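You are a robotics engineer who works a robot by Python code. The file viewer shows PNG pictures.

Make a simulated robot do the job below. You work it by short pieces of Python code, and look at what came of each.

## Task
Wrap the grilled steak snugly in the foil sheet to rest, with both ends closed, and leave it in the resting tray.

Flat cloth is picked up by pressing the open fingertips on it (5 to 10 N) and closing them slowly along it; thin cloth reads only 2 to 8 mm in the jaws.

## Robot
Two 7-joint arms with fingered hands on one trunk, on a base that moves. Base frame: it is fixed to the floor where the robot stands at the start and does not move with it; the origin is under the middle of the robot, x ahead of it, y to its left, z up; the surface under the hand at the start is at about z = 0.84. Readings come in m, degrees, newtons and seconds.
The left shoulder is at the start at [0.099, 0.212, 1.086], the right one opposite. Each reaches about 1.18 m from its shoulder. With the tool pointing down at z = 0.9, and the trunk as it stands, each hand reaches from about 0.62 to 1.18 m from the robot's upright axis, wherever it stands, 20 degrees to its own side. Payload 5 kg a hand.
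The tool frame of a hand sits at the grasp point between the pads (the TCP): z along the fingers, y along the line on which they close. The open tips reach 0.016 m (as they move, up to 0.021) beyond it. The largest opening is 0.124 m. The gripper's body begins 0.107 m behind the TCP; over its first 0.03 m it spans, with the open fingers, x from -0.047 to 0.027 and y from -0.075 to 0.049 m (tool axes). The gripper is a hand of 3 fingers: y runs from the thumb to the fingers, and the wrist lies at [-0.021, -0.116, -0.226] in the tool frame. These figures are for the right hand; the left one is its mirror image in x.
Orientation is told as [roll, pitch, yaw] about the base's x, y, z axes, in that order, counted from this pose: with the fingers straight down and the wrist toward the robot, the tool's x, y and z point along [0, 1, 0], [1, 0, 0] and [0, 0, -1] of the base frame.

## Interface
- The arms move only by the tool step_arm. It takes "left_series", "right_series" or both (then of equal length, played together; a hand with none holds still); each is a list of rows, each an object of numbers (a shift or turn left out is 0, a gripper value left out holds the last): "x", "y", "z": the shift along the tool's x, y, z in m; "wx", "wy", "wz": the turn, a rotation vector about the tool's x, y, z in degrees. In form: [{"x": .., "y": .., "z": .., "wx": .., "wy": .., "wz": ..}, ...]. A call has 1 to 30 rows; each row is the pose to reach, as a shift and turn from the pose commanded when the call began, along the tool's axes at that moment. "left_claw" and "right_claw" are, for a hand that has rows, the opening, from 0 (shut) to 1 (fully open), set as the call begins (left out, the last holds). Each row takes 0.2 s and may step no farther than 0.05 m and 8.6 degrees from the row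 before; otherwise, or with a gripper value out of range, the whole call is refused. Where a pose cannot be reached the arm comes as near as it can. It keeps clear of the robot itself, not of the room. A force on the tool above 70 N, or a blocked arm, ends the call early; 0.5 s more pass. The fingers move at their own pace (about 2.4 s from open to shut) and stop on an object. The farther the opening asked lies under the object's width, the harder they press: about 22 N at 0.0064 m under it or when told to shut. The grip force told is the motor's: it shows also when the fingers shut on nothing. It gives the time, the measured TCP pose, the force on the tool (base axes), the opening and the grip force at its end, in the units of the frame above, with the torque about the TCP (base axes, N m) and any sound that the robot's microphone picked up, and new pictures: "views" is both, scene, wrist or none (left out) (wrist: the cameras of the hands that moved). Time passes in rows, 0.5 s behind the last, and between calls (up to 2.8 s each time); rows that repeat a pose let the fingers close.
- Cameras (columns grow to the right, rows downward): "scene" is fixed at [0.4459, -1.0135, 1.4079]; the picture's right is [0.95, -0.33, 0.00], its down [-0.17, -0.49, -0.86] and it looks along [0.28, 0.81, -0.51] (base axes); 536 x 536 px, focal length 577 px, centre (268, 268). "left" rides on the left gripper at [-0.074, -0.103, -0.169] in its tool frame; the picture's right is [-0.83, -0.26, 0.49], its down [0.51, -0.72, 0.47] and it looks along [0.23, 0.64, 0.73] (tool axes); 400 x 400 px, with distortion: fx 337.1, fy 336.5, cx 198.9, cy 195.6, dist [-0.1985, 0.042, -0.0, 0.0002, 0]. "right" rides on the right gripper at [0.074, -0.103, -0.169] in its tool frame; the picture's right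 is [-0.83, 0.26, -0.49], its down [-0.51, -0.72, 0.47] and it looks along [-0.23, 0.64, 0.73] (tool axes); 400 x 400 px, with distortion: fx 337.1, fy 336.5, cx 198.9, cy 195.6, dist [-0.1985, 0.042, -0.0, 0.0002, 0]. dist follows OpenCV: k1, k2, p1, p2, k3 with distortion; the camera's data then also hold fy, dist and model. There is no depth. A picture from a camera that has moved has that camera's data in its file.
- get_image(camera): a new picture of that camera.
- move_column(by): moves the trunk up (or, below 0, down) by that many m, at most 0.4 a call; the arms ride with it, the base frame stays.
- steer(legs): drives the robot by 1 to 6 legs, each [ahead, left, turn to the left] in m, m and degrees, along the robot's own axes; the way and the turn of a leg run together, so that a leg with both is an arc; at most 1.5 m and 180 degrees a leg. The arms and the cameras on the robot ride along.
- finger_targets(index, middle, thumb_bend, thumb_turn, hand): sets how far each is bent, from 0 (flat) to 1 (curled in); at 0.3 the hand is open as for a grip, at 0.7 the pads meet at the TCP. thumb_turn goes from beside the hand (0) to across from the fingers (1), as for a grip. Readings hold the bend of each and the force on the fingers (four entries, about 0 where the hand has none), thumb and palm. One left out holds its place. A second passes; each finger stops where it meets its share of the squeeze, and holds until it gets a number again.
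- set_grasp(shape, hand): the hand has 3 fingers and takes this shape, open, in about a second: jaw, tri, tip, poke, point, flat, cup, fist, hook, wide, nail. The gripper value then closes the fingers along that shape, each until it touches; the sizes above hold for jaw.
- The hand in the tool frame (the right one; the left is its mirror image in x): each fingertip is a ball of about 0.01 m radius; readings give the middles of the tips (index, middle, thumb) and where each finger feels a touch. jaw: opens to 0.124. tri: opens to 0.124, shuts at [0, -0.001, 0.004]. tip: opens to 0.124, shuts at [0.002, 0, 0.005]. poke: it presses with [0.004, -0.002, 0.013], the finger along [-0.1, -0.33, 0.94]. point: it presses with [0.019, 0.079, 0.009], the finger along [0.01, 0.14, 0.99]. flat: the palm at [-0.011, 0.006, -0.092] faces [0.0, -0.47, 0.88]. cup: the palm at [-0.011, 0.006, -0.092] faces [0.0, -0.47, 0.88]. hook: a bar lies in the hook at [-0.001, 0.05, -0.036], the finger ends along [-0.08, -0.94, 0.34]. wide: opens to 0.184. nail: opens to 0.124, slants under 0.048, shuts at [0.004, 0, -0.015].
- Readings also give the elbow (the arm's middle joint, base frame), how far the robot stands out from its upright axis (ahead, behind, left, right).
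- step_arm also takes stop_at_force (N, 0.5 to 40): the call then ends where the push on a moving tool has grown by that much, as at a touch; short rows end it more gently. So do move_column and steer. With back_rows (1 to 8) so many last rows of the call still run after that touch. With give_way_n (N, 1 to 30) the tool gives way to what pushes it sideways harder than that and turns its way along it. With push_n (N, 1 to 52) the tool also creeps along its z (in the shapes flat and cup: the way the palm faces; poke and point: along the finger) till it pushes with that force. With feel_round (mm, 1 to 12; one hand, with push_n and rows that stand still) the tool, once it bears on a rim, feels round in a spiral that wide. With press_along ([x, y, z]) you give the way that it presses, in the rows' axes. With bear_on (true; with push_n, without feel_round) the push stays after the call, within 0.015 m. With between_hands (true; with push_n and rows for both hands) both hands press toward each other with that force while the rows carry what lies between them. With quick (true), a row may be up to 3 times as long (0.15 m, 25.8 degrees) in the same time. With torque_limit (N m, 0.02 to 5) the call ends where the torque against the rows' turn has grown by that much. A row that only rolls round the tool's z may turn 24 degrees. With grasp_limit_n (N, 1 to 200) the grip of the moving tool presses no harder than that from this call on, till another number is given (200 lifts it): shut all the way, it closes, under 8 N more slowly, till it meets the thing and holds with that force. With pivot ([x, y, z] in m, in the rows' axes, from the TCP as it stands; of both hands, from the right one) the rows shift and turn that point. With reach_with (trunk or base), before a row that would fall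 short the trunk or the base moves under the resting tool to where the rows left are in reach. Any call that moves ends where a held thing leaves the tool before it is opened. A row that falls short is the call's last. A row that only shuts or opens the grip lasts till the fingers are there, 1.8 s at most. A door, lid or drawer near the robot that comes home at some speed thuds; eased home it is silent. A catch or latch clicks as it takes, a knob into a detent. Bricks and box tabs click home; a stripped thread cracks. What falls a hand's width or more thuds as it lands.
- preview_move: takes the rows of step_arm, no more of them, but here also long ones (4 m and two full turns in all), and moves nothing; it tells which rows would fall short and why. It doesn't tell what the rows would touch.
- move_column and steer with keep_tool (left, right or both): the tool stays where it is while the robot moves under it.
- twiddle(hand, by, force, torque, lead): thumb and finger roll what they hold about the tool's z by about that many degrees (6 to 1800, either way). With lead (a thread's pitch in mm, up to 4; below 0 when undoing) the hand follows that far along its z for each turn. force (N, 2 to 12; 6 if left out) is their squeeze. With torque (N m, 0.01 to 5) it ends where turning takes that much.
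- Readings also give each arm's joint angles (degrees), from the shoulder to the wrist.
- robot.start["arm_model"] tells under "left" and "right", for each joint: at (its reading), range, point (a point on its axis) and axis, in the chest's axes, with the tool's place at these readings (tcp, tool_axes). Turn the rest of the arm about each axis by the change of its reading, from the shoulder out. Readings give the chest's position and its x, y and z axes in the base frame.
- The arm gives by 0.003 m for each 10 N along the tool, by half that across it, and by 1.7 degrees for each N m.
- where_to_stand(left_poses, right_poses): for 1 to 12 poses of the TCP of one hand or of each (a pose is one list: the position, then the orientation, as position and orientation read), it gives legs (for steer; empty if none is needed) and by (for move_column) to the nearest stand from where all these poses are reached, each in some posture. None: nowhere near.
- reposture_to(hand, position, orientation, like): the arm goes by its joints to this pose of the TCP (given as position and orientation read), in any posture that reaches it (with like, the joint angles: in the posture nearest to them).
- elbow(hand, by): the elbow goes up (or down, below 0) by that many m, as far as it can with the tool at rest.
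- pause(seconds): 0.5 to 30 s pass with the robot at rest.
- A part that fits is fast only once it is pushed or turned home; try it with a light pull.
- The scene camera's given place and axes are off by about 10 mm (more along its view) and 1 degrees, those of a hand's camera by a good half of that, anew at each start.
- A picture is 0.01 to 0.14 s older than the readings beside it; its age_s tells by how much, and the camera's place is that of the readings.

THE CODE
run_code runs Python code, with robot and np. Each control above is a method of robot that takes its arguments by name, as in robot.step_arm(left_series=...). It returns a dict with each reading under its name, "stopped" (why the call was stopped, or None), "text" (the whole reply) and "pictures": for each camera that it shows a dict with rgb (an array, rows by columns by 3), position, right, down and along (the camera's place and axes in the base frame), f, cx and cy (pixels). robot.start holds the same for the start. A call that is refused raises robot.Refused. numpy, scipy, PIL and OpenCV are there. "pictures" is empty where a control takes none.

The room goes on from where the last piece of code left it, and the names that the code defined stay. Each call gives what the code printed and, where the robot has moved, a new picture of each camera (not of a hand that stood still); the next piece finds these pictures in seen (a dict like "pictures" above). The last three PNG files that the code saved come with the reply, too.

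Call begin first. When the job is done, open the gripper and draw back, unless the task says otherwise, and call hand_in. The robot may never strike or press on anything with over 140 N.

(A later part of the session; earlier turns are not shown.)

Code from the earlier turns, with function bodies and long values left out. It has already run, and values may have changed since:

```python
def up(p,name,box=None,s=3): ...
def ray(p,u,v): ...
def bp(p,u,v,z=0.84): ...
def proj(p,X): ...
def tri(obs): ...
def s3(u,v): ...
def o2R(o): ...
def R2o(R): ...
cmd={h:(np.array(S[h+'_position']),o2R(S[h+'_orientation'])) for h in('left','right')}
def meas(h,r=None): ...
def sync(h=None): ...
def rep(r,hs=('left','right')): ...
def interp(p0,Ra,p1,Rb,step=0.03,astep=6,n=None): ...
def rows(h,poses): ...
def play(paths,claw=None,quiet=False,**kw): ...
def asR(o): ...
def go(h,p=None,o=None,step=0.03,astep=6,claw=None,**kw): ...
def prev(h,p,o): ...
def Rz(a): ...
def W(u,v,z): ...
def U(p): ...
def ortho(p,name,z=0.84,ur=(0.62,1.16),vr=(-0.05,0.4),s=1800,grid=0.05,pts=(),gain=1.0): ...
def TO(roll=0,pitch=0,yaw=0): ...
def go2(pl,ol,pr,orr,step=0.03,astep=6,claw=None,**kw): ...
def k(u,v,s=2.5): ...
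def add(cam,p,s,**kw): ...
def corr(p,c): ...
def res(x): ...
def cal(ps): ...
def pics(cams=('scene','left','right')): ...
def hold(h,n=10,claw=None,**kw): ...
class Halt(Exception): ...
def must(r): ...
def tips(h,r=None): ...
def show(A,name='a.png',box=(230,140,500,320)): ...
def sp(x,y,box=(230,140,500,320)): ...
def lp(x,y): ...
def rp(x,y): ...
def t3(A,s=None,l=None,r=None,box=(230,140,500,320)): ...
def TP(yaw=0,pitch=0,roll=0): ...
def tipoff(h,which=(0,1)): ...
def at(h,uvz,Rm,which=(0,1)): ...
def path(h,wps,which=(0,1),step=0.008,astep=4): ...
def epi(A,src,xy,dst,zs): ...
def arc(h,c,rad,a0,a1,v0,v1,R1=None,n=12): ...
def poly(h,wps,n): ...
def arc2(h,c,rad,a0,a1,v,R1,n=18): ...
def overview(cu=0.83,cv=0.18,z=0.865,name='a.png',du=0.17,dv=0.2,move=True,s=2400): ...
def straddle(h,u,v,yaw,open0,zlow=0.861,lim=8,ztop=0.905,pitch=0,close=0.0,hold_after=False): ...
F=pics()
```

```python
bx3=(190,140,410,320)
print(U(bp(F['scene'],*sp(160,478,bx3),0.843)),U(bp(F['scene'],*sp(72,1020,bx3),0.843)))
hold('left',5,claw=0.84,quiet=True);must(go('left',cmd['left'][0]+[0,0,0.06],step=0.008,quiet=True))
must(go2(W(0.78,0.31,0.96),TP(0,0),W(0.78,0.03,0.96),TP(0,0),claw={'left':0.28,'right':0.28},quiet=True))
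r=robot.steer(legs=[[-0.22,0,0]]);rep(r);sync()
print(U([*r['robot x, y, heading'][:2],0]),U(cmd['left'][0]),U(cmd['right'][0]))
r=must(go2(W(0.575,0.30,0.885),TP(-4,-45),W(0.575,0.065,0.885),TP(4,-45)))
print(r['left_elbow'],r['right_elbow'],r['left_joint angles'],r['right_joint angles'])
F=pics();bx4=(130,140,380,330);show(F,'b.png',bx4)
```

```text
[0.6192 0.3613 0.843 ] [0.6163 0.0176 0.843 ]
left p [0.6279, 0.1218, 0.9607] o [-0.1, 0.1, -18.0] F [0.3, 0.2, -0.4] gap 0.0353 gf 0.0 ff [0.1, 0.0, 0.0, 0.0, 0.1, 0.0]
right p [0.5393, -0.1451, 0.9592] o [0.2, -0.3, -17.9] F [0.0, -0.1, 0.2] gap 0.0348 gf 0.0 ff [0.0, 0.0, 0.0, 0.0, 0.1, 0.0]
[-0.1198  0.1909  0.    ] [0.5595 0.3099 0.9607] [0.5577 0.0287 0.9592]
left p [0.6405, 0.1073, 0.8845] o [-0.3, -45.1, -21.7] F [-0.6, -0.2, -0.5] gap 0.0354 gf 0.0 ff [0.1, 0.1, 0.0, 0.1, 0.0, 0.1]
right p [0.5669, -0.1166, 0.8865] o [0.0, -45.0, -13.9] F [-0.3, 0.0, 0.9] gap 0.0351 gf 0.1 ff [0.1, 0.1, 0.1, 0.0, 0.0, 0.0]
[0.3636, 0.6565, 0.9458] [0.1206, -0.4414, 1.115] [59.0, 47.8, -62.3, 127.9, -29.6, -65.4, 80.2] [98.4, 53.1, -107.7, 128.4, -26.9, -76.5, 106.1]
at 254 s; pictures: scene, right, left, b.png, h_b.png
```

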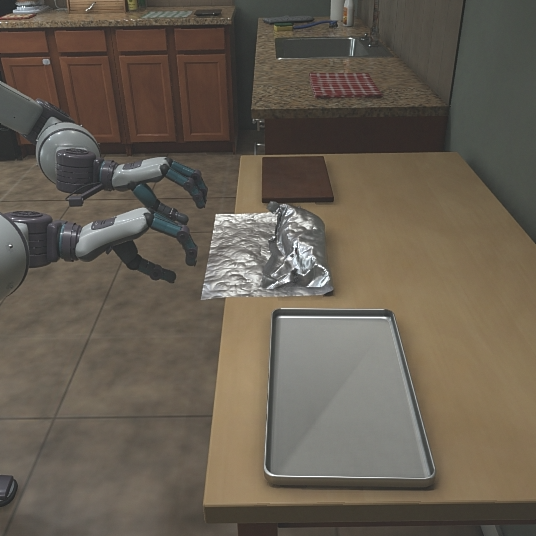

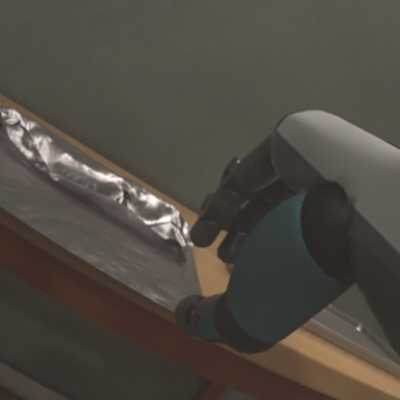

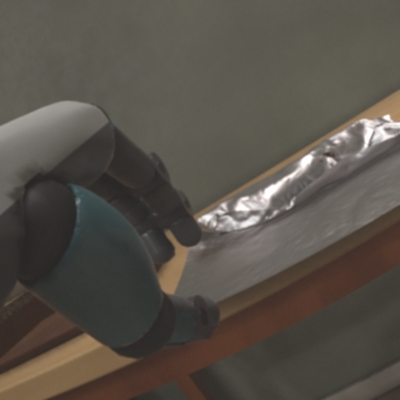

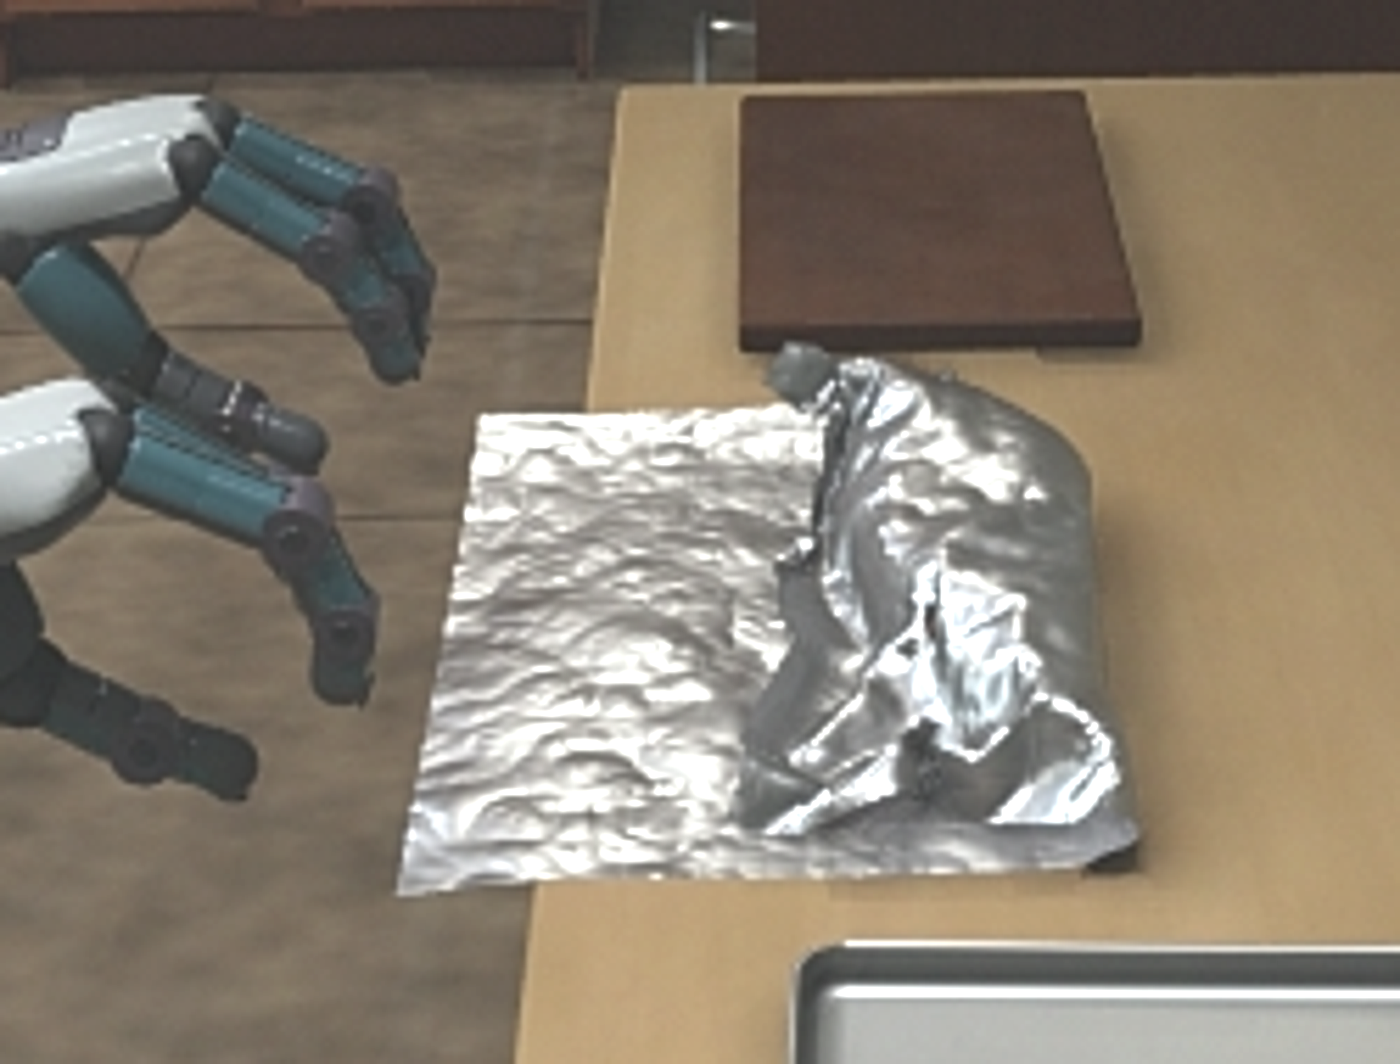

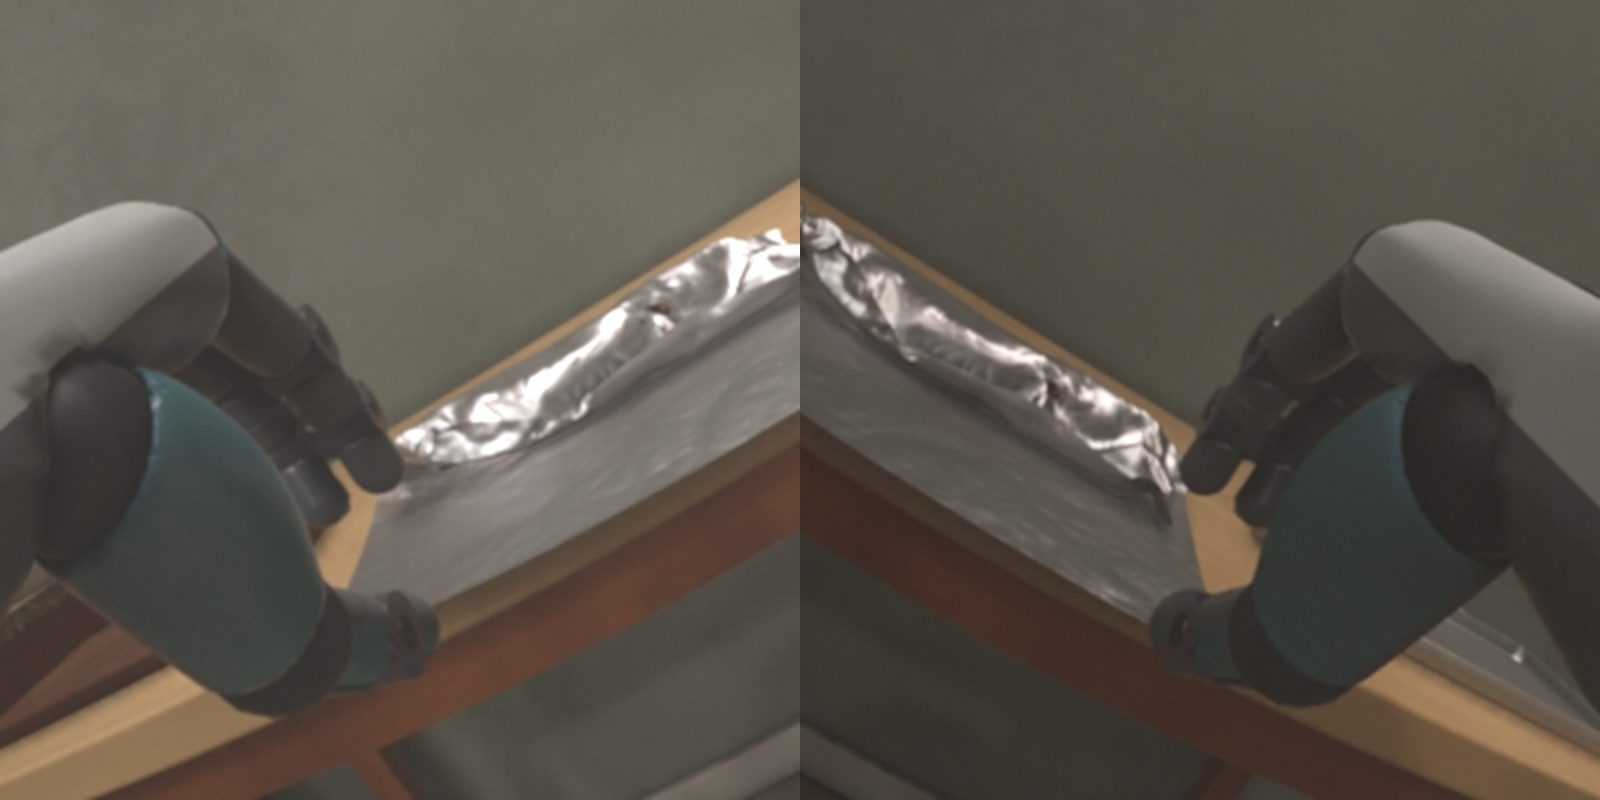

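```python
r=must(go2(W(0.585,0.30,0.846),TP(-4,-58),W(0.585,0.068,0.846),TP(4,-58),step=0.015,astep=4,quiet=True))
r=must(go2(W(0.633,0.30,0.847),TP(-4,-58),W(0.632,0.068,0.847),TP(4,-58),step=0.006,stop_at_force=5))
r=play({'left':[cmd['left']]*7,'right':[cmd['right']]*7},claw={'left':0,'right':0},grasp_limit_n=12)
print(r['left_elbow'],r['right_elbow'],r['left_joint angles'],r['right_joint angles'])
F=pics();show(F,'b.png',bx4)
```

```text
left p [0.694, 0.0891, 0.8464] o [-0.2, -57.9, -21.8] F [0.3, 0.6, -0.1] gap 0.0354 gf 0.1 ff [0.1, 0.0, 0.0, 0.0, 0.1, 0.0]
right p [0.6208, -0.1315, 0.8459] o [-0.1, -57.6, -13.8] F [-0.2, -0.2, 0.6] gap 0.0351 gf 0.1 ff [0.1, 0.0, 0.1, 0.0, 0.0, 0.0]
left p [0.6936, 0.0887, 0.8466] o [-0.1, -57.8, -22.0] F [0.2, -1.7, 0.5] gap 0.0 gf 12.3 ff [0.0, 0.0, 0.1, 0.0, 0.1, 0.1]
right p [0.6208, -0.1314, 0.8461] o [0.0, -57.7, -13.9] F [0.8, 1.7, -0.8] gap 0.0002 gf 12.1 ff [0.0, 0.0, 0.0, 0.0, 0.0, 0.1]
[0.3512, 0.6314, 0.9075] [0.1477, -0.4167, 1.0746] [55.5, 43.0, -62.2, 113.9, -53.3, -56.3, 95.4] [93.3, 47.6, -109.2, 114.6, -44.8, -77.4, 116.6]
at 261 s; pictures: scene, right, left, b.png, h_b.png
```

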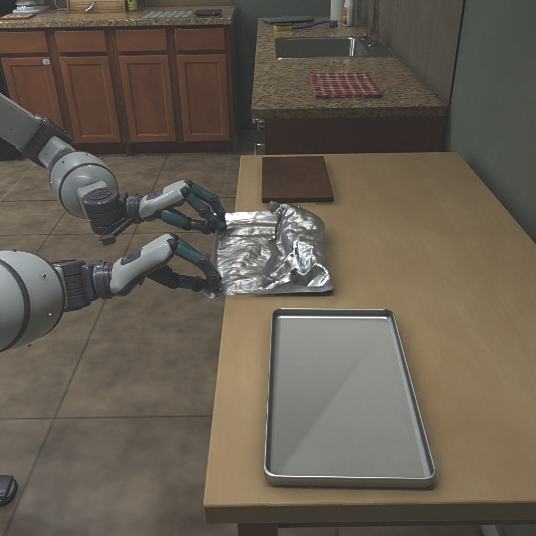

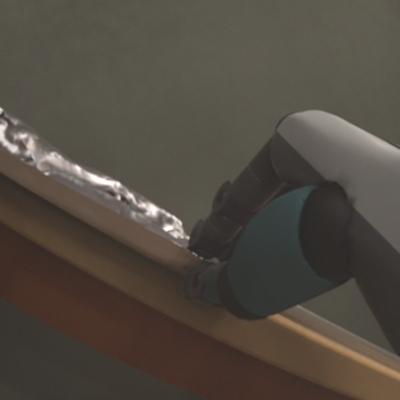

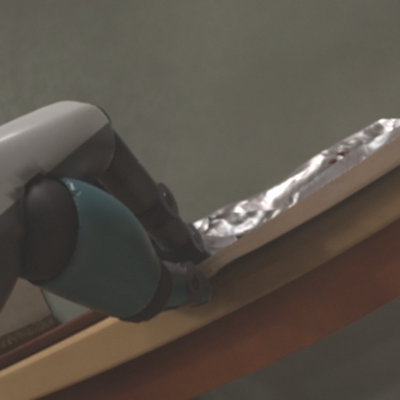

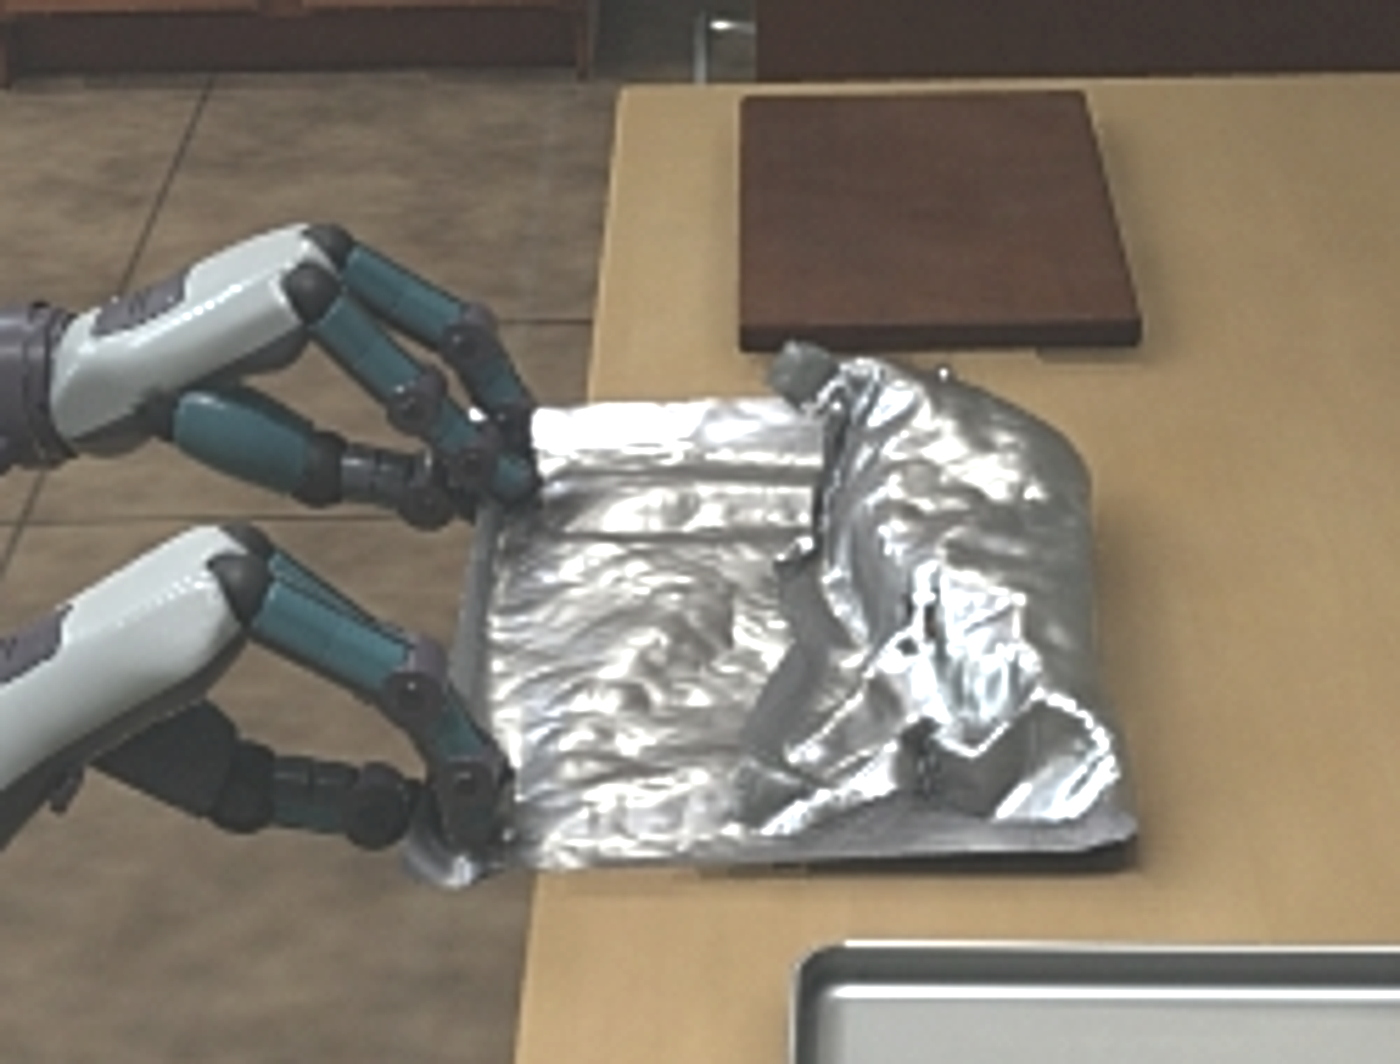

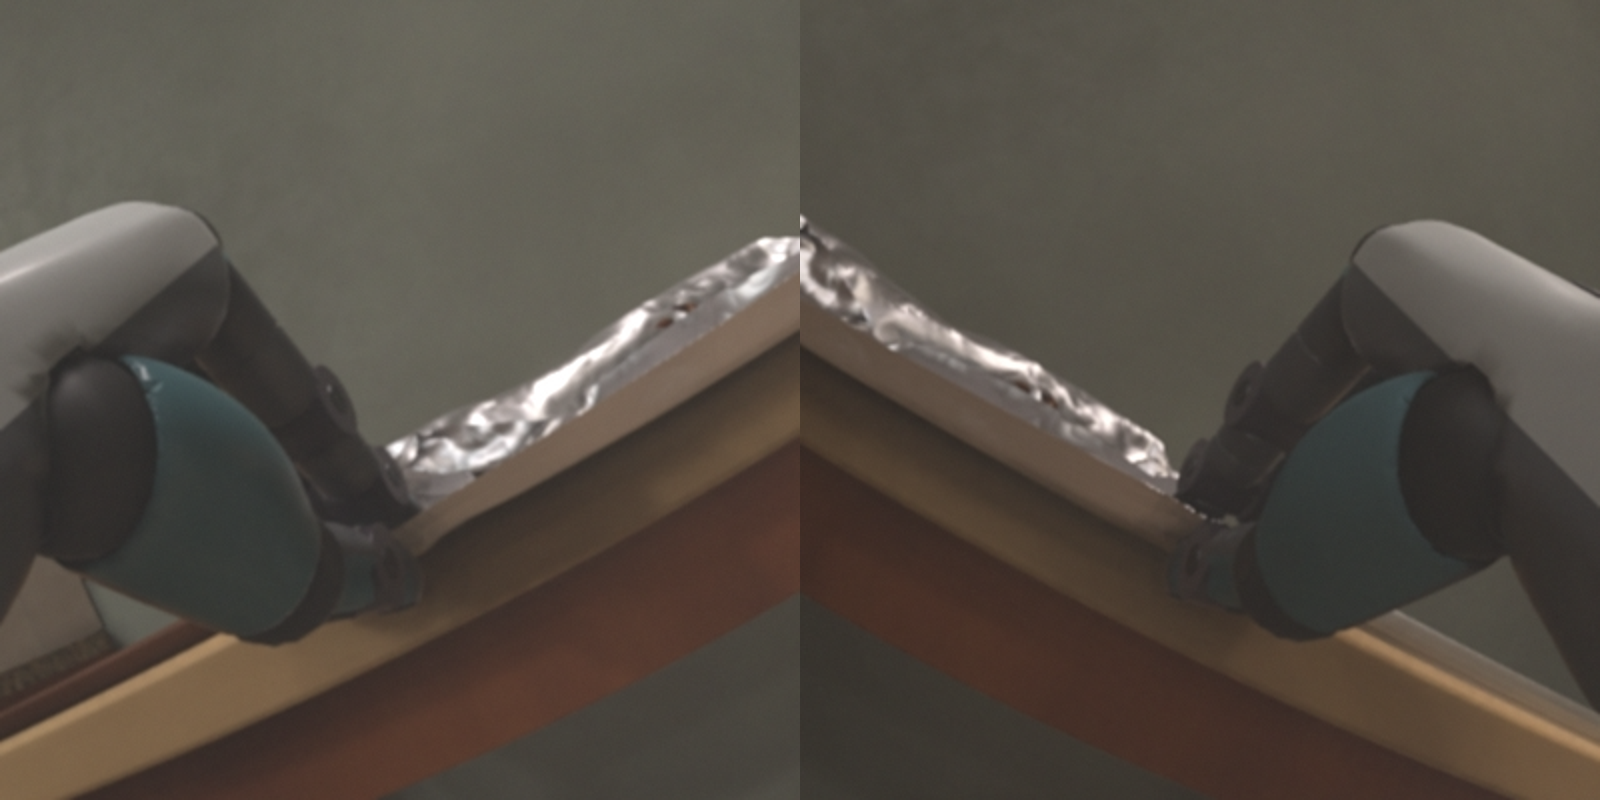

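```python
pl=arc('left',(0.771,0.847),(0.137,0.135),180,85,0.298,0.296,TP(-4,-10),n=28)
pr=arc('right',(0.792,0.847),(0.159,0.155),180,85,0.070,0.072,TP(4,-10),n=28)
r=play({'left':pl,'right':pr})
F=pics();show(F,'b.png',(190,100,410,320))
```

```text
left p [0.8344, 0.039, 0.9819] o [0.1, -10.0, -21.9] F [0.6, -0.2, -0.4] gap 0.0 gf 12.1 ff [0.0, 0.0, 0.1, 0.0, 0.0, 0.0]
right p [0.7868, -0.1827, 1.0041] o [0.2, -9.9, -14.1] F [0.3, 1.4, -0.1] gap 0.0002 gf 12.0 ff [0.0, 0.0, 0.0, 0.1, 0.0, 0.0]
at 267 s; pictures: scene, right, left, b.png, h_b.png
```

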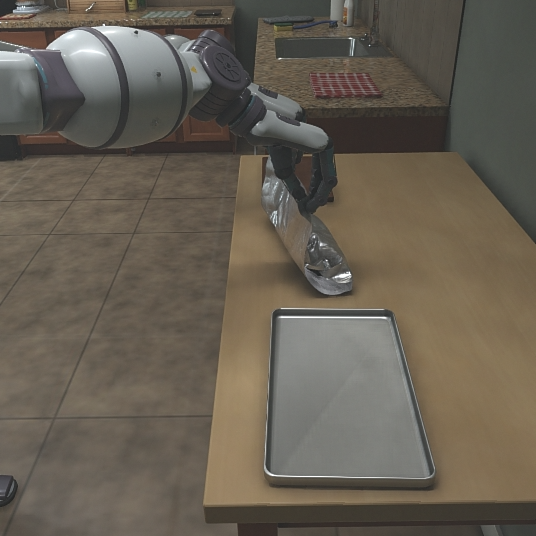

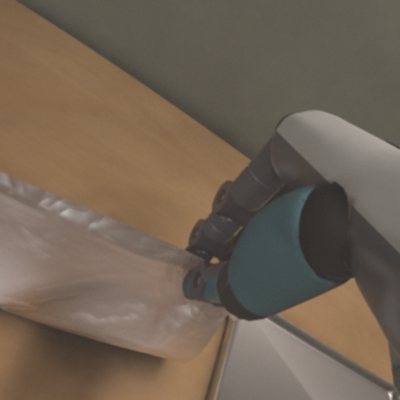

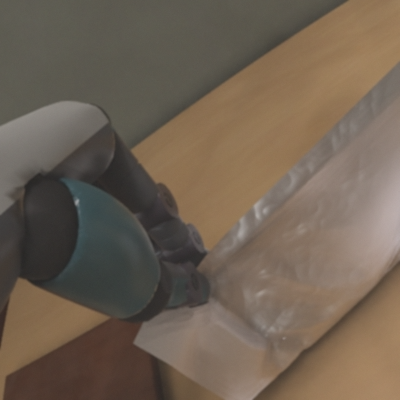

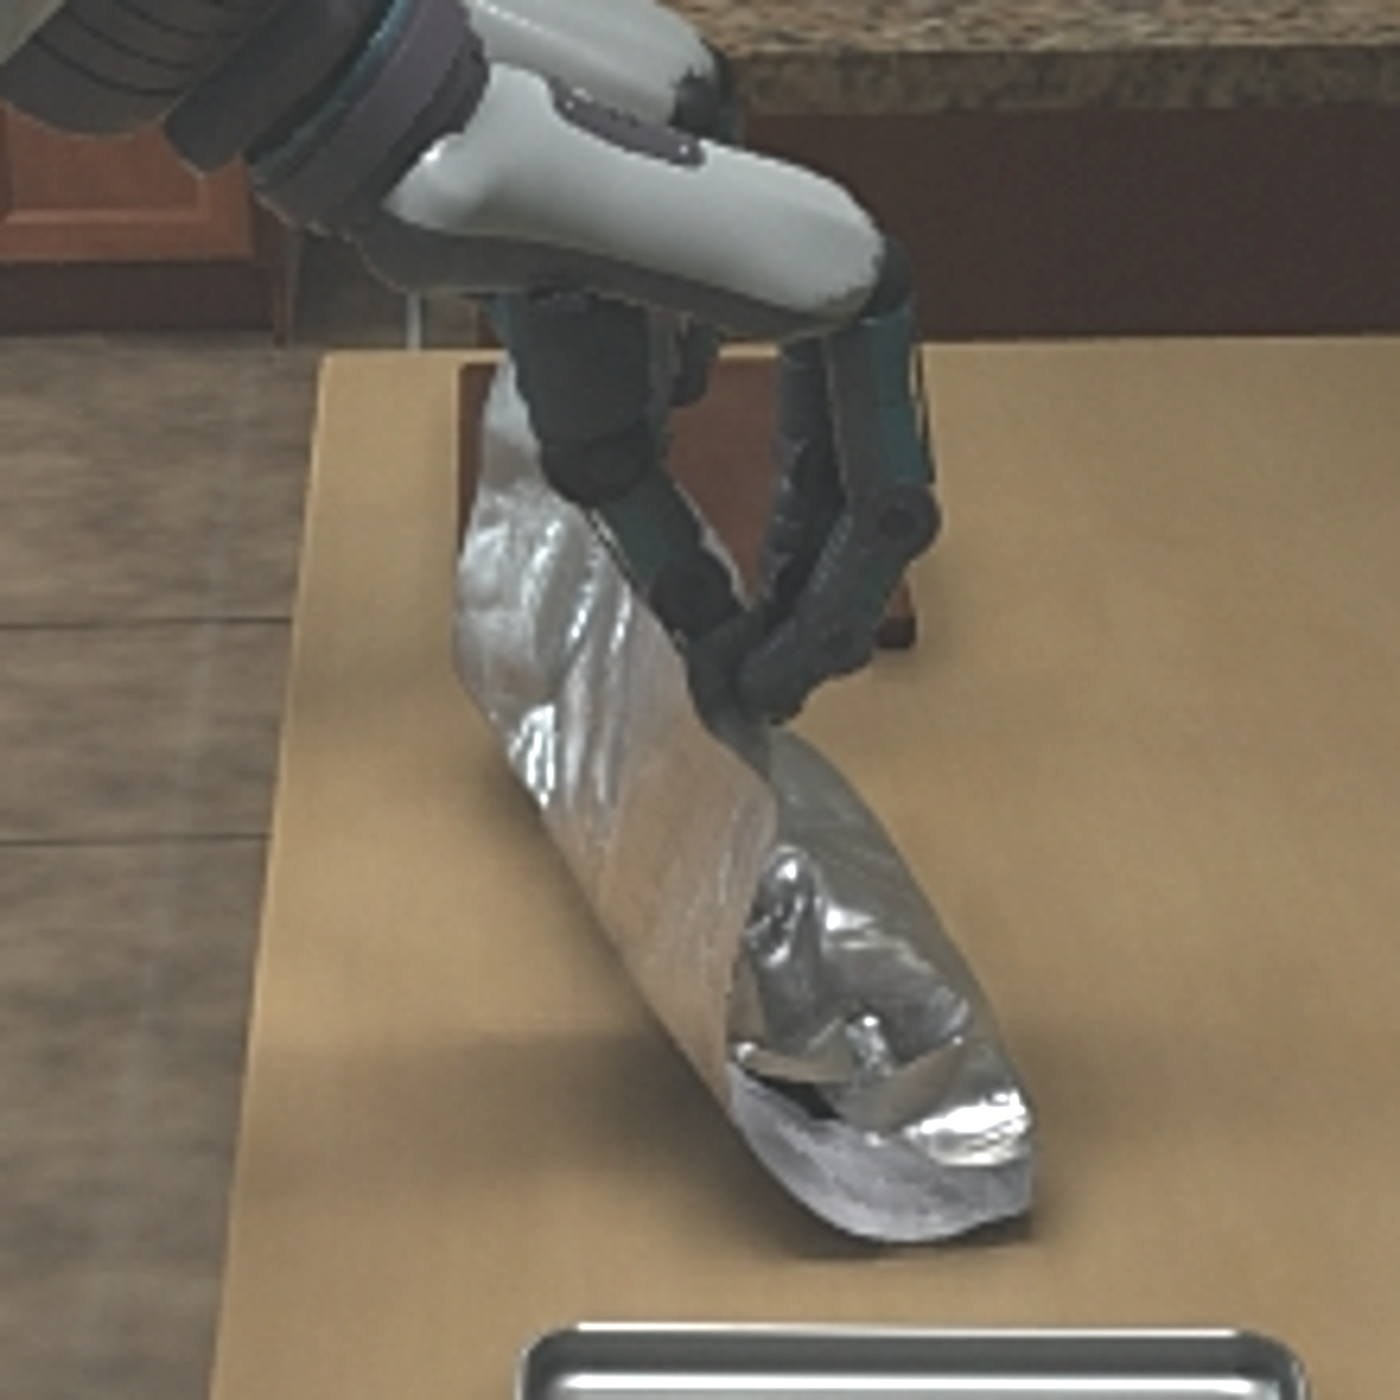

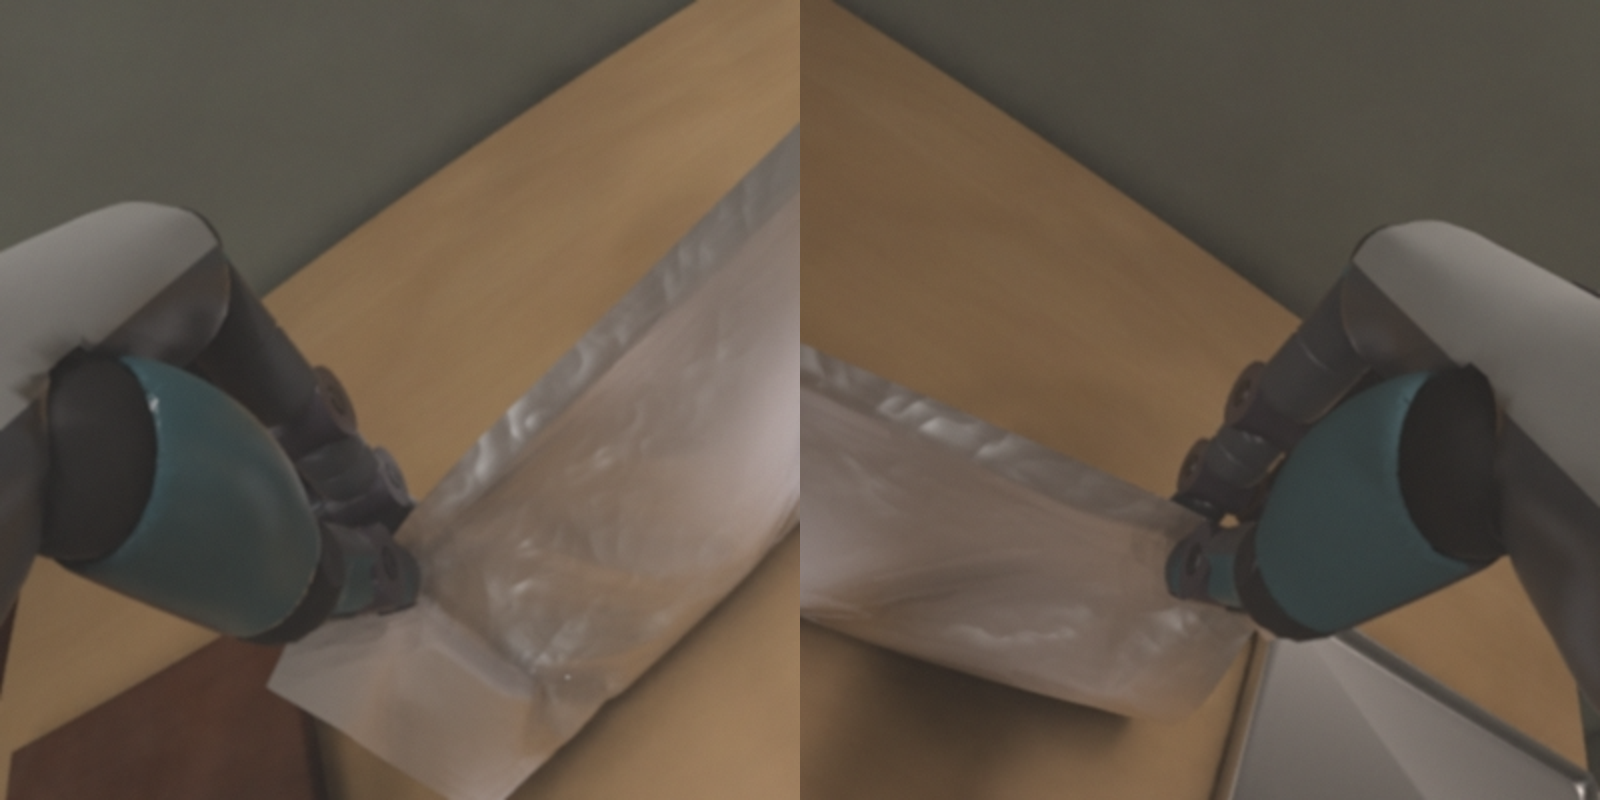

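```python
pl=arc('left',(0.775,0.875),(0.107,0.108),85.8,20,0.296,0.300,TP(2,15),n=18)
pr=arc('right',(0.812,0.878),(0.124,0.124),93,20,0.072,0.080,TP(10,15),n=18)
print(robot.preview_move(left_series=rows('left',pl),right_series=rows('right',pr))['text'])
r=play({'left':pl,'right':pr})
print(r['left_joint angles'],r['right_joint angles'])
F=pics();show(F,'b.png',(230,130,430,320))
```

```text
right hand would fall short: row 18 (row 18: the arm is stretched; short by 0.005 m and 1.0 degrees; the last pose is in reach with the trunk moved by -0.05 m; with reach_with the robot looks for a place from which the rows are in reach)
left fingertips at the last pose, as now bent (base frame): [[0.926, 0.006, 0.906], [0.929, 0.029, 0.908], [0.914, 0.018, 0.91]]
right fingertips at the last pose, as now bent (base frame): [[0.914, -0.203, 0.913], [0.905, -0.226, 0.916], [0.898, -0.209, 0.919]]
left p [0.9258, 0.0133, 0.9122] o [-0.2, 15.1, -16.1] F [0.6, -0.8, -0.4] gap 0.0 gf 11.4 ff [0.0, 0.0, 0.0, 0.0, 0.1, 0.1]
right p [0.905, -0.211, 0.9257] o [0.1, 14.4, -8.2] F [-0.7, 0.3, -0.5] gap 0.0002 gf 11.9 ff [0.1, 0.0, 0.1, 0.0, 0.0, 0.1]
  ! right hand out of reach, approached as far as the arm can: row 18 (row 18: the arm is stretched; short by 0.005 m and 1.0 degrees)
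[102.3, 13.8, -60.0, 46.7, 50.5, -78.0, 29.0] [114.6, -1.0, -94.3, 6.3, 94.7, -63.6, -2.5]
at 274 s; pictures: scene, right, left, b.png, h_b.png
```

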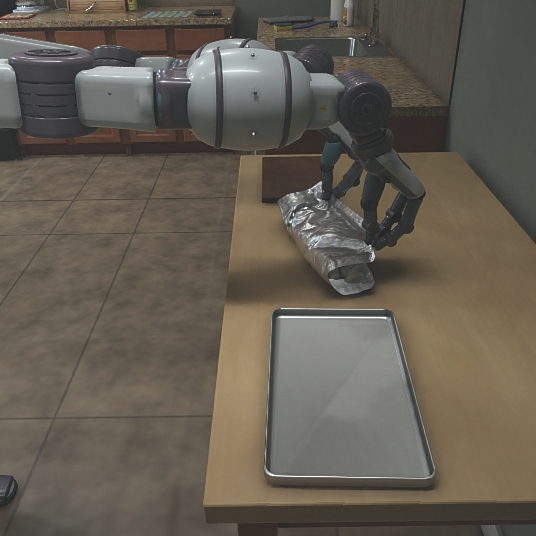

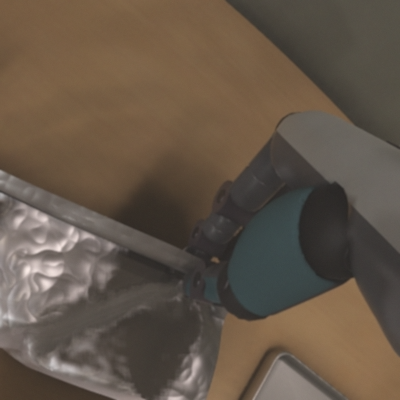

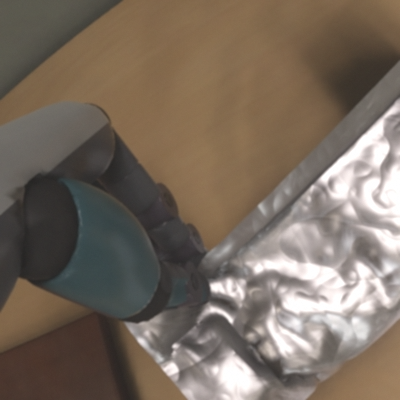

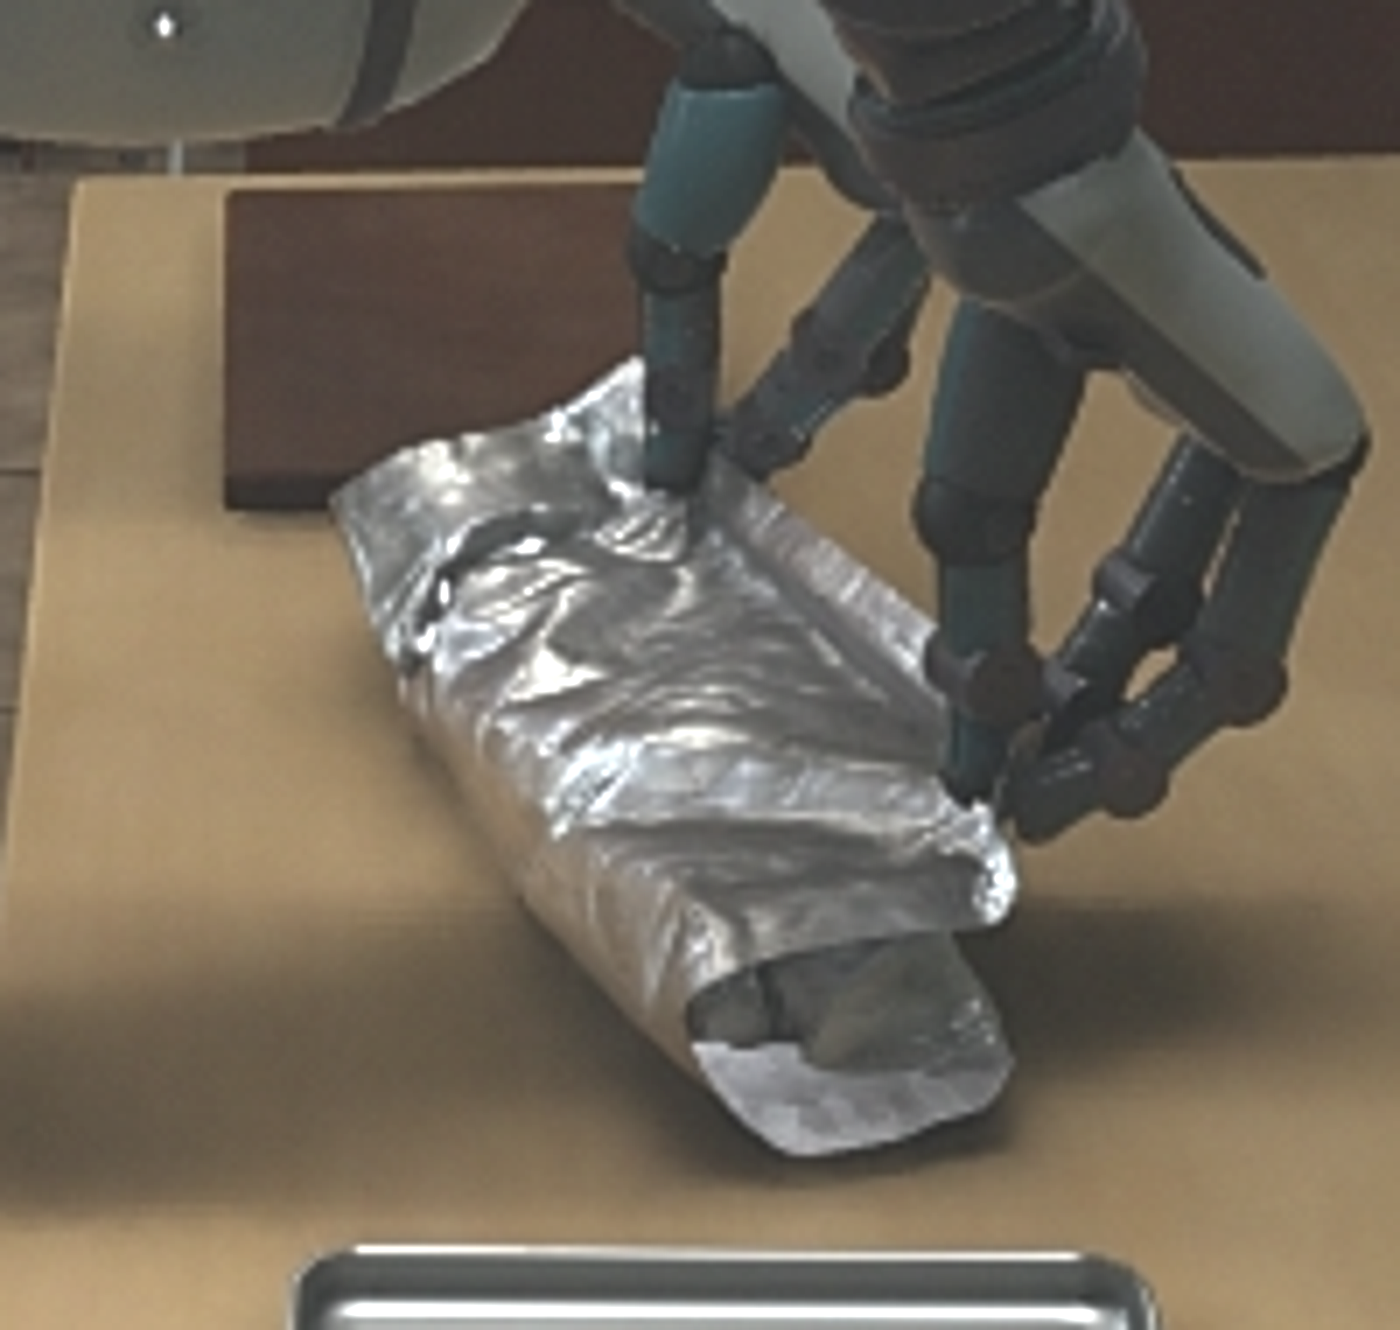

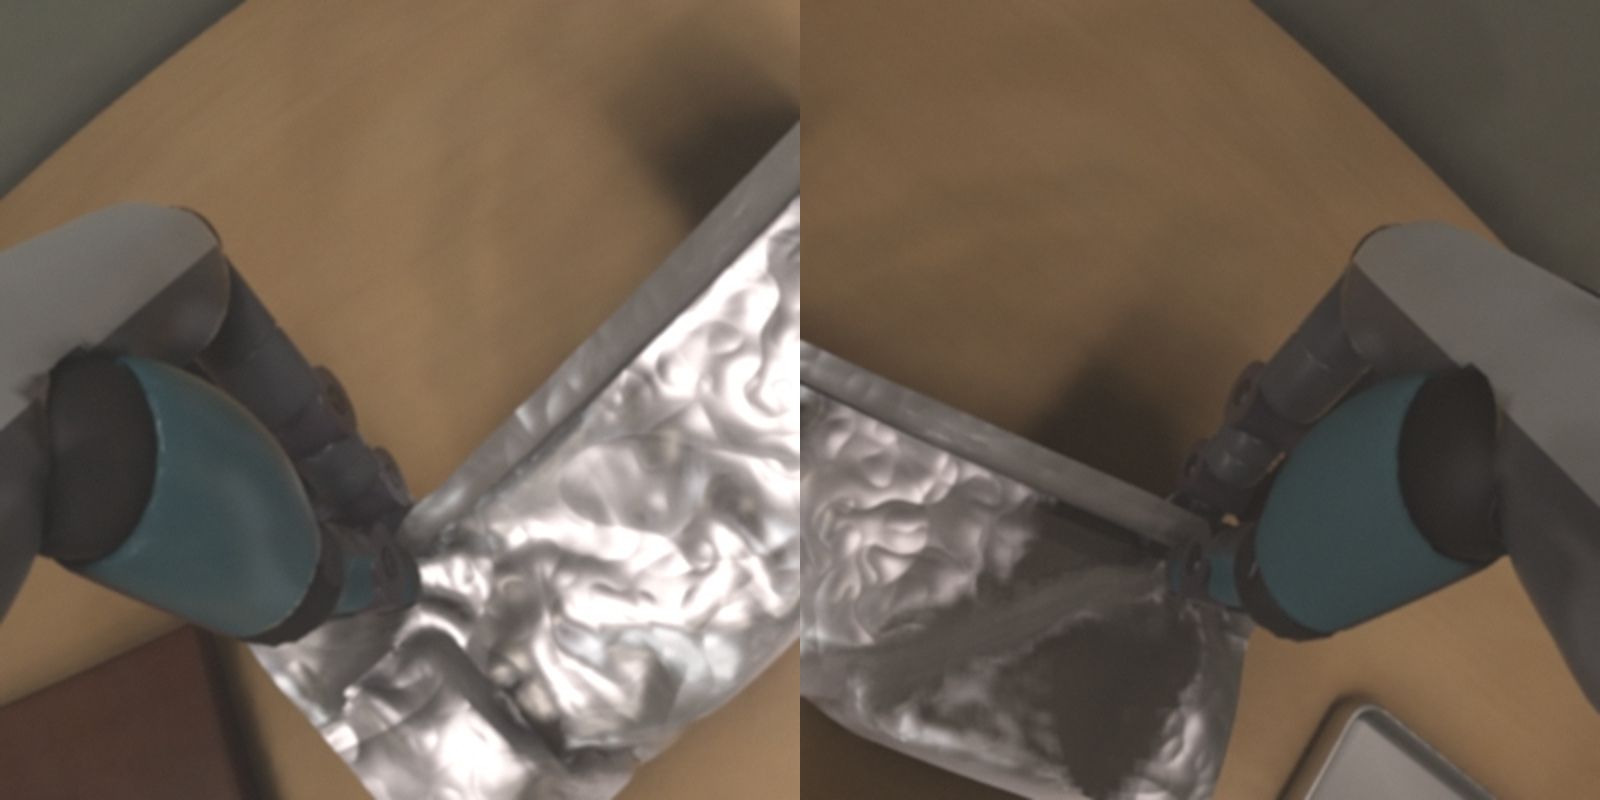

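```python
r=robot.steer(legs=[[0.16,0,0]],keep_tool='both');rep(r);sync()
print(U(cmd['left'][0]),U(cmd['right'][0]))
pl=poly('left',[((0.885,0.299,0.888),TP(6,15)),((0.885,0.298,0.868),None)],[6,6])
pr=poly('right',[((0.943,0.083,0.893),TP(14,15)),((0.945,0.084,0.868),None)],[6,6])
r=play({'left':pl,'right':pr},stop_at_force=8)
F=pics();bx5=(230,130,430,320);show(F,'b.png',bx5)
```

```text
left p [0.9238, 0.015, 0.9113] o [-0.2, 15.0, -16.1] F [-0.4, -1.7, 0.8] gap 0.0 gf 12.1 ff [0.0, 0.1, 0.1, 0.0, 0.0, 0.0]
right p [0.9042, -0.2106, 0.9248] o [-0.2, 14.3, -8.3] F [-0.2, 0.2, -0.6] gap 0.0002 gf 12.2 ff [0.0, 0.0, 0.0, 0.0, 0.0, 0.0]
  ! cut short: leg 1
[0.874  0.2997 0.9113] [0.925  0.0791 0.9248]
left p [0.9276, 0.0137, 0.9082] o [-0.2, 14.9, -15.6] F [0.0, -1.4, 0.2] gap 0.0 gf 12.0 ff [0.0, 0.1, 0.0, 0.0, 0.0, 0.0]
right p [0.9049, -0.2128, 0.9204] o [-0.1, 14.4, -7.8] F [0.0, 0.7, -0.3] gap 0.0002 gf 12.1 ff [0.0, 0.0, 0.0, 0.0, 0.1, 0.0]
  ! right hand out of reach, approached as far as the arm can: row 1 (row 1: the arm is stretched; short by 0.003 m and 0.0 degrees)
at 276 s; pictures: scene, right, left, b.png, h_b.png
```

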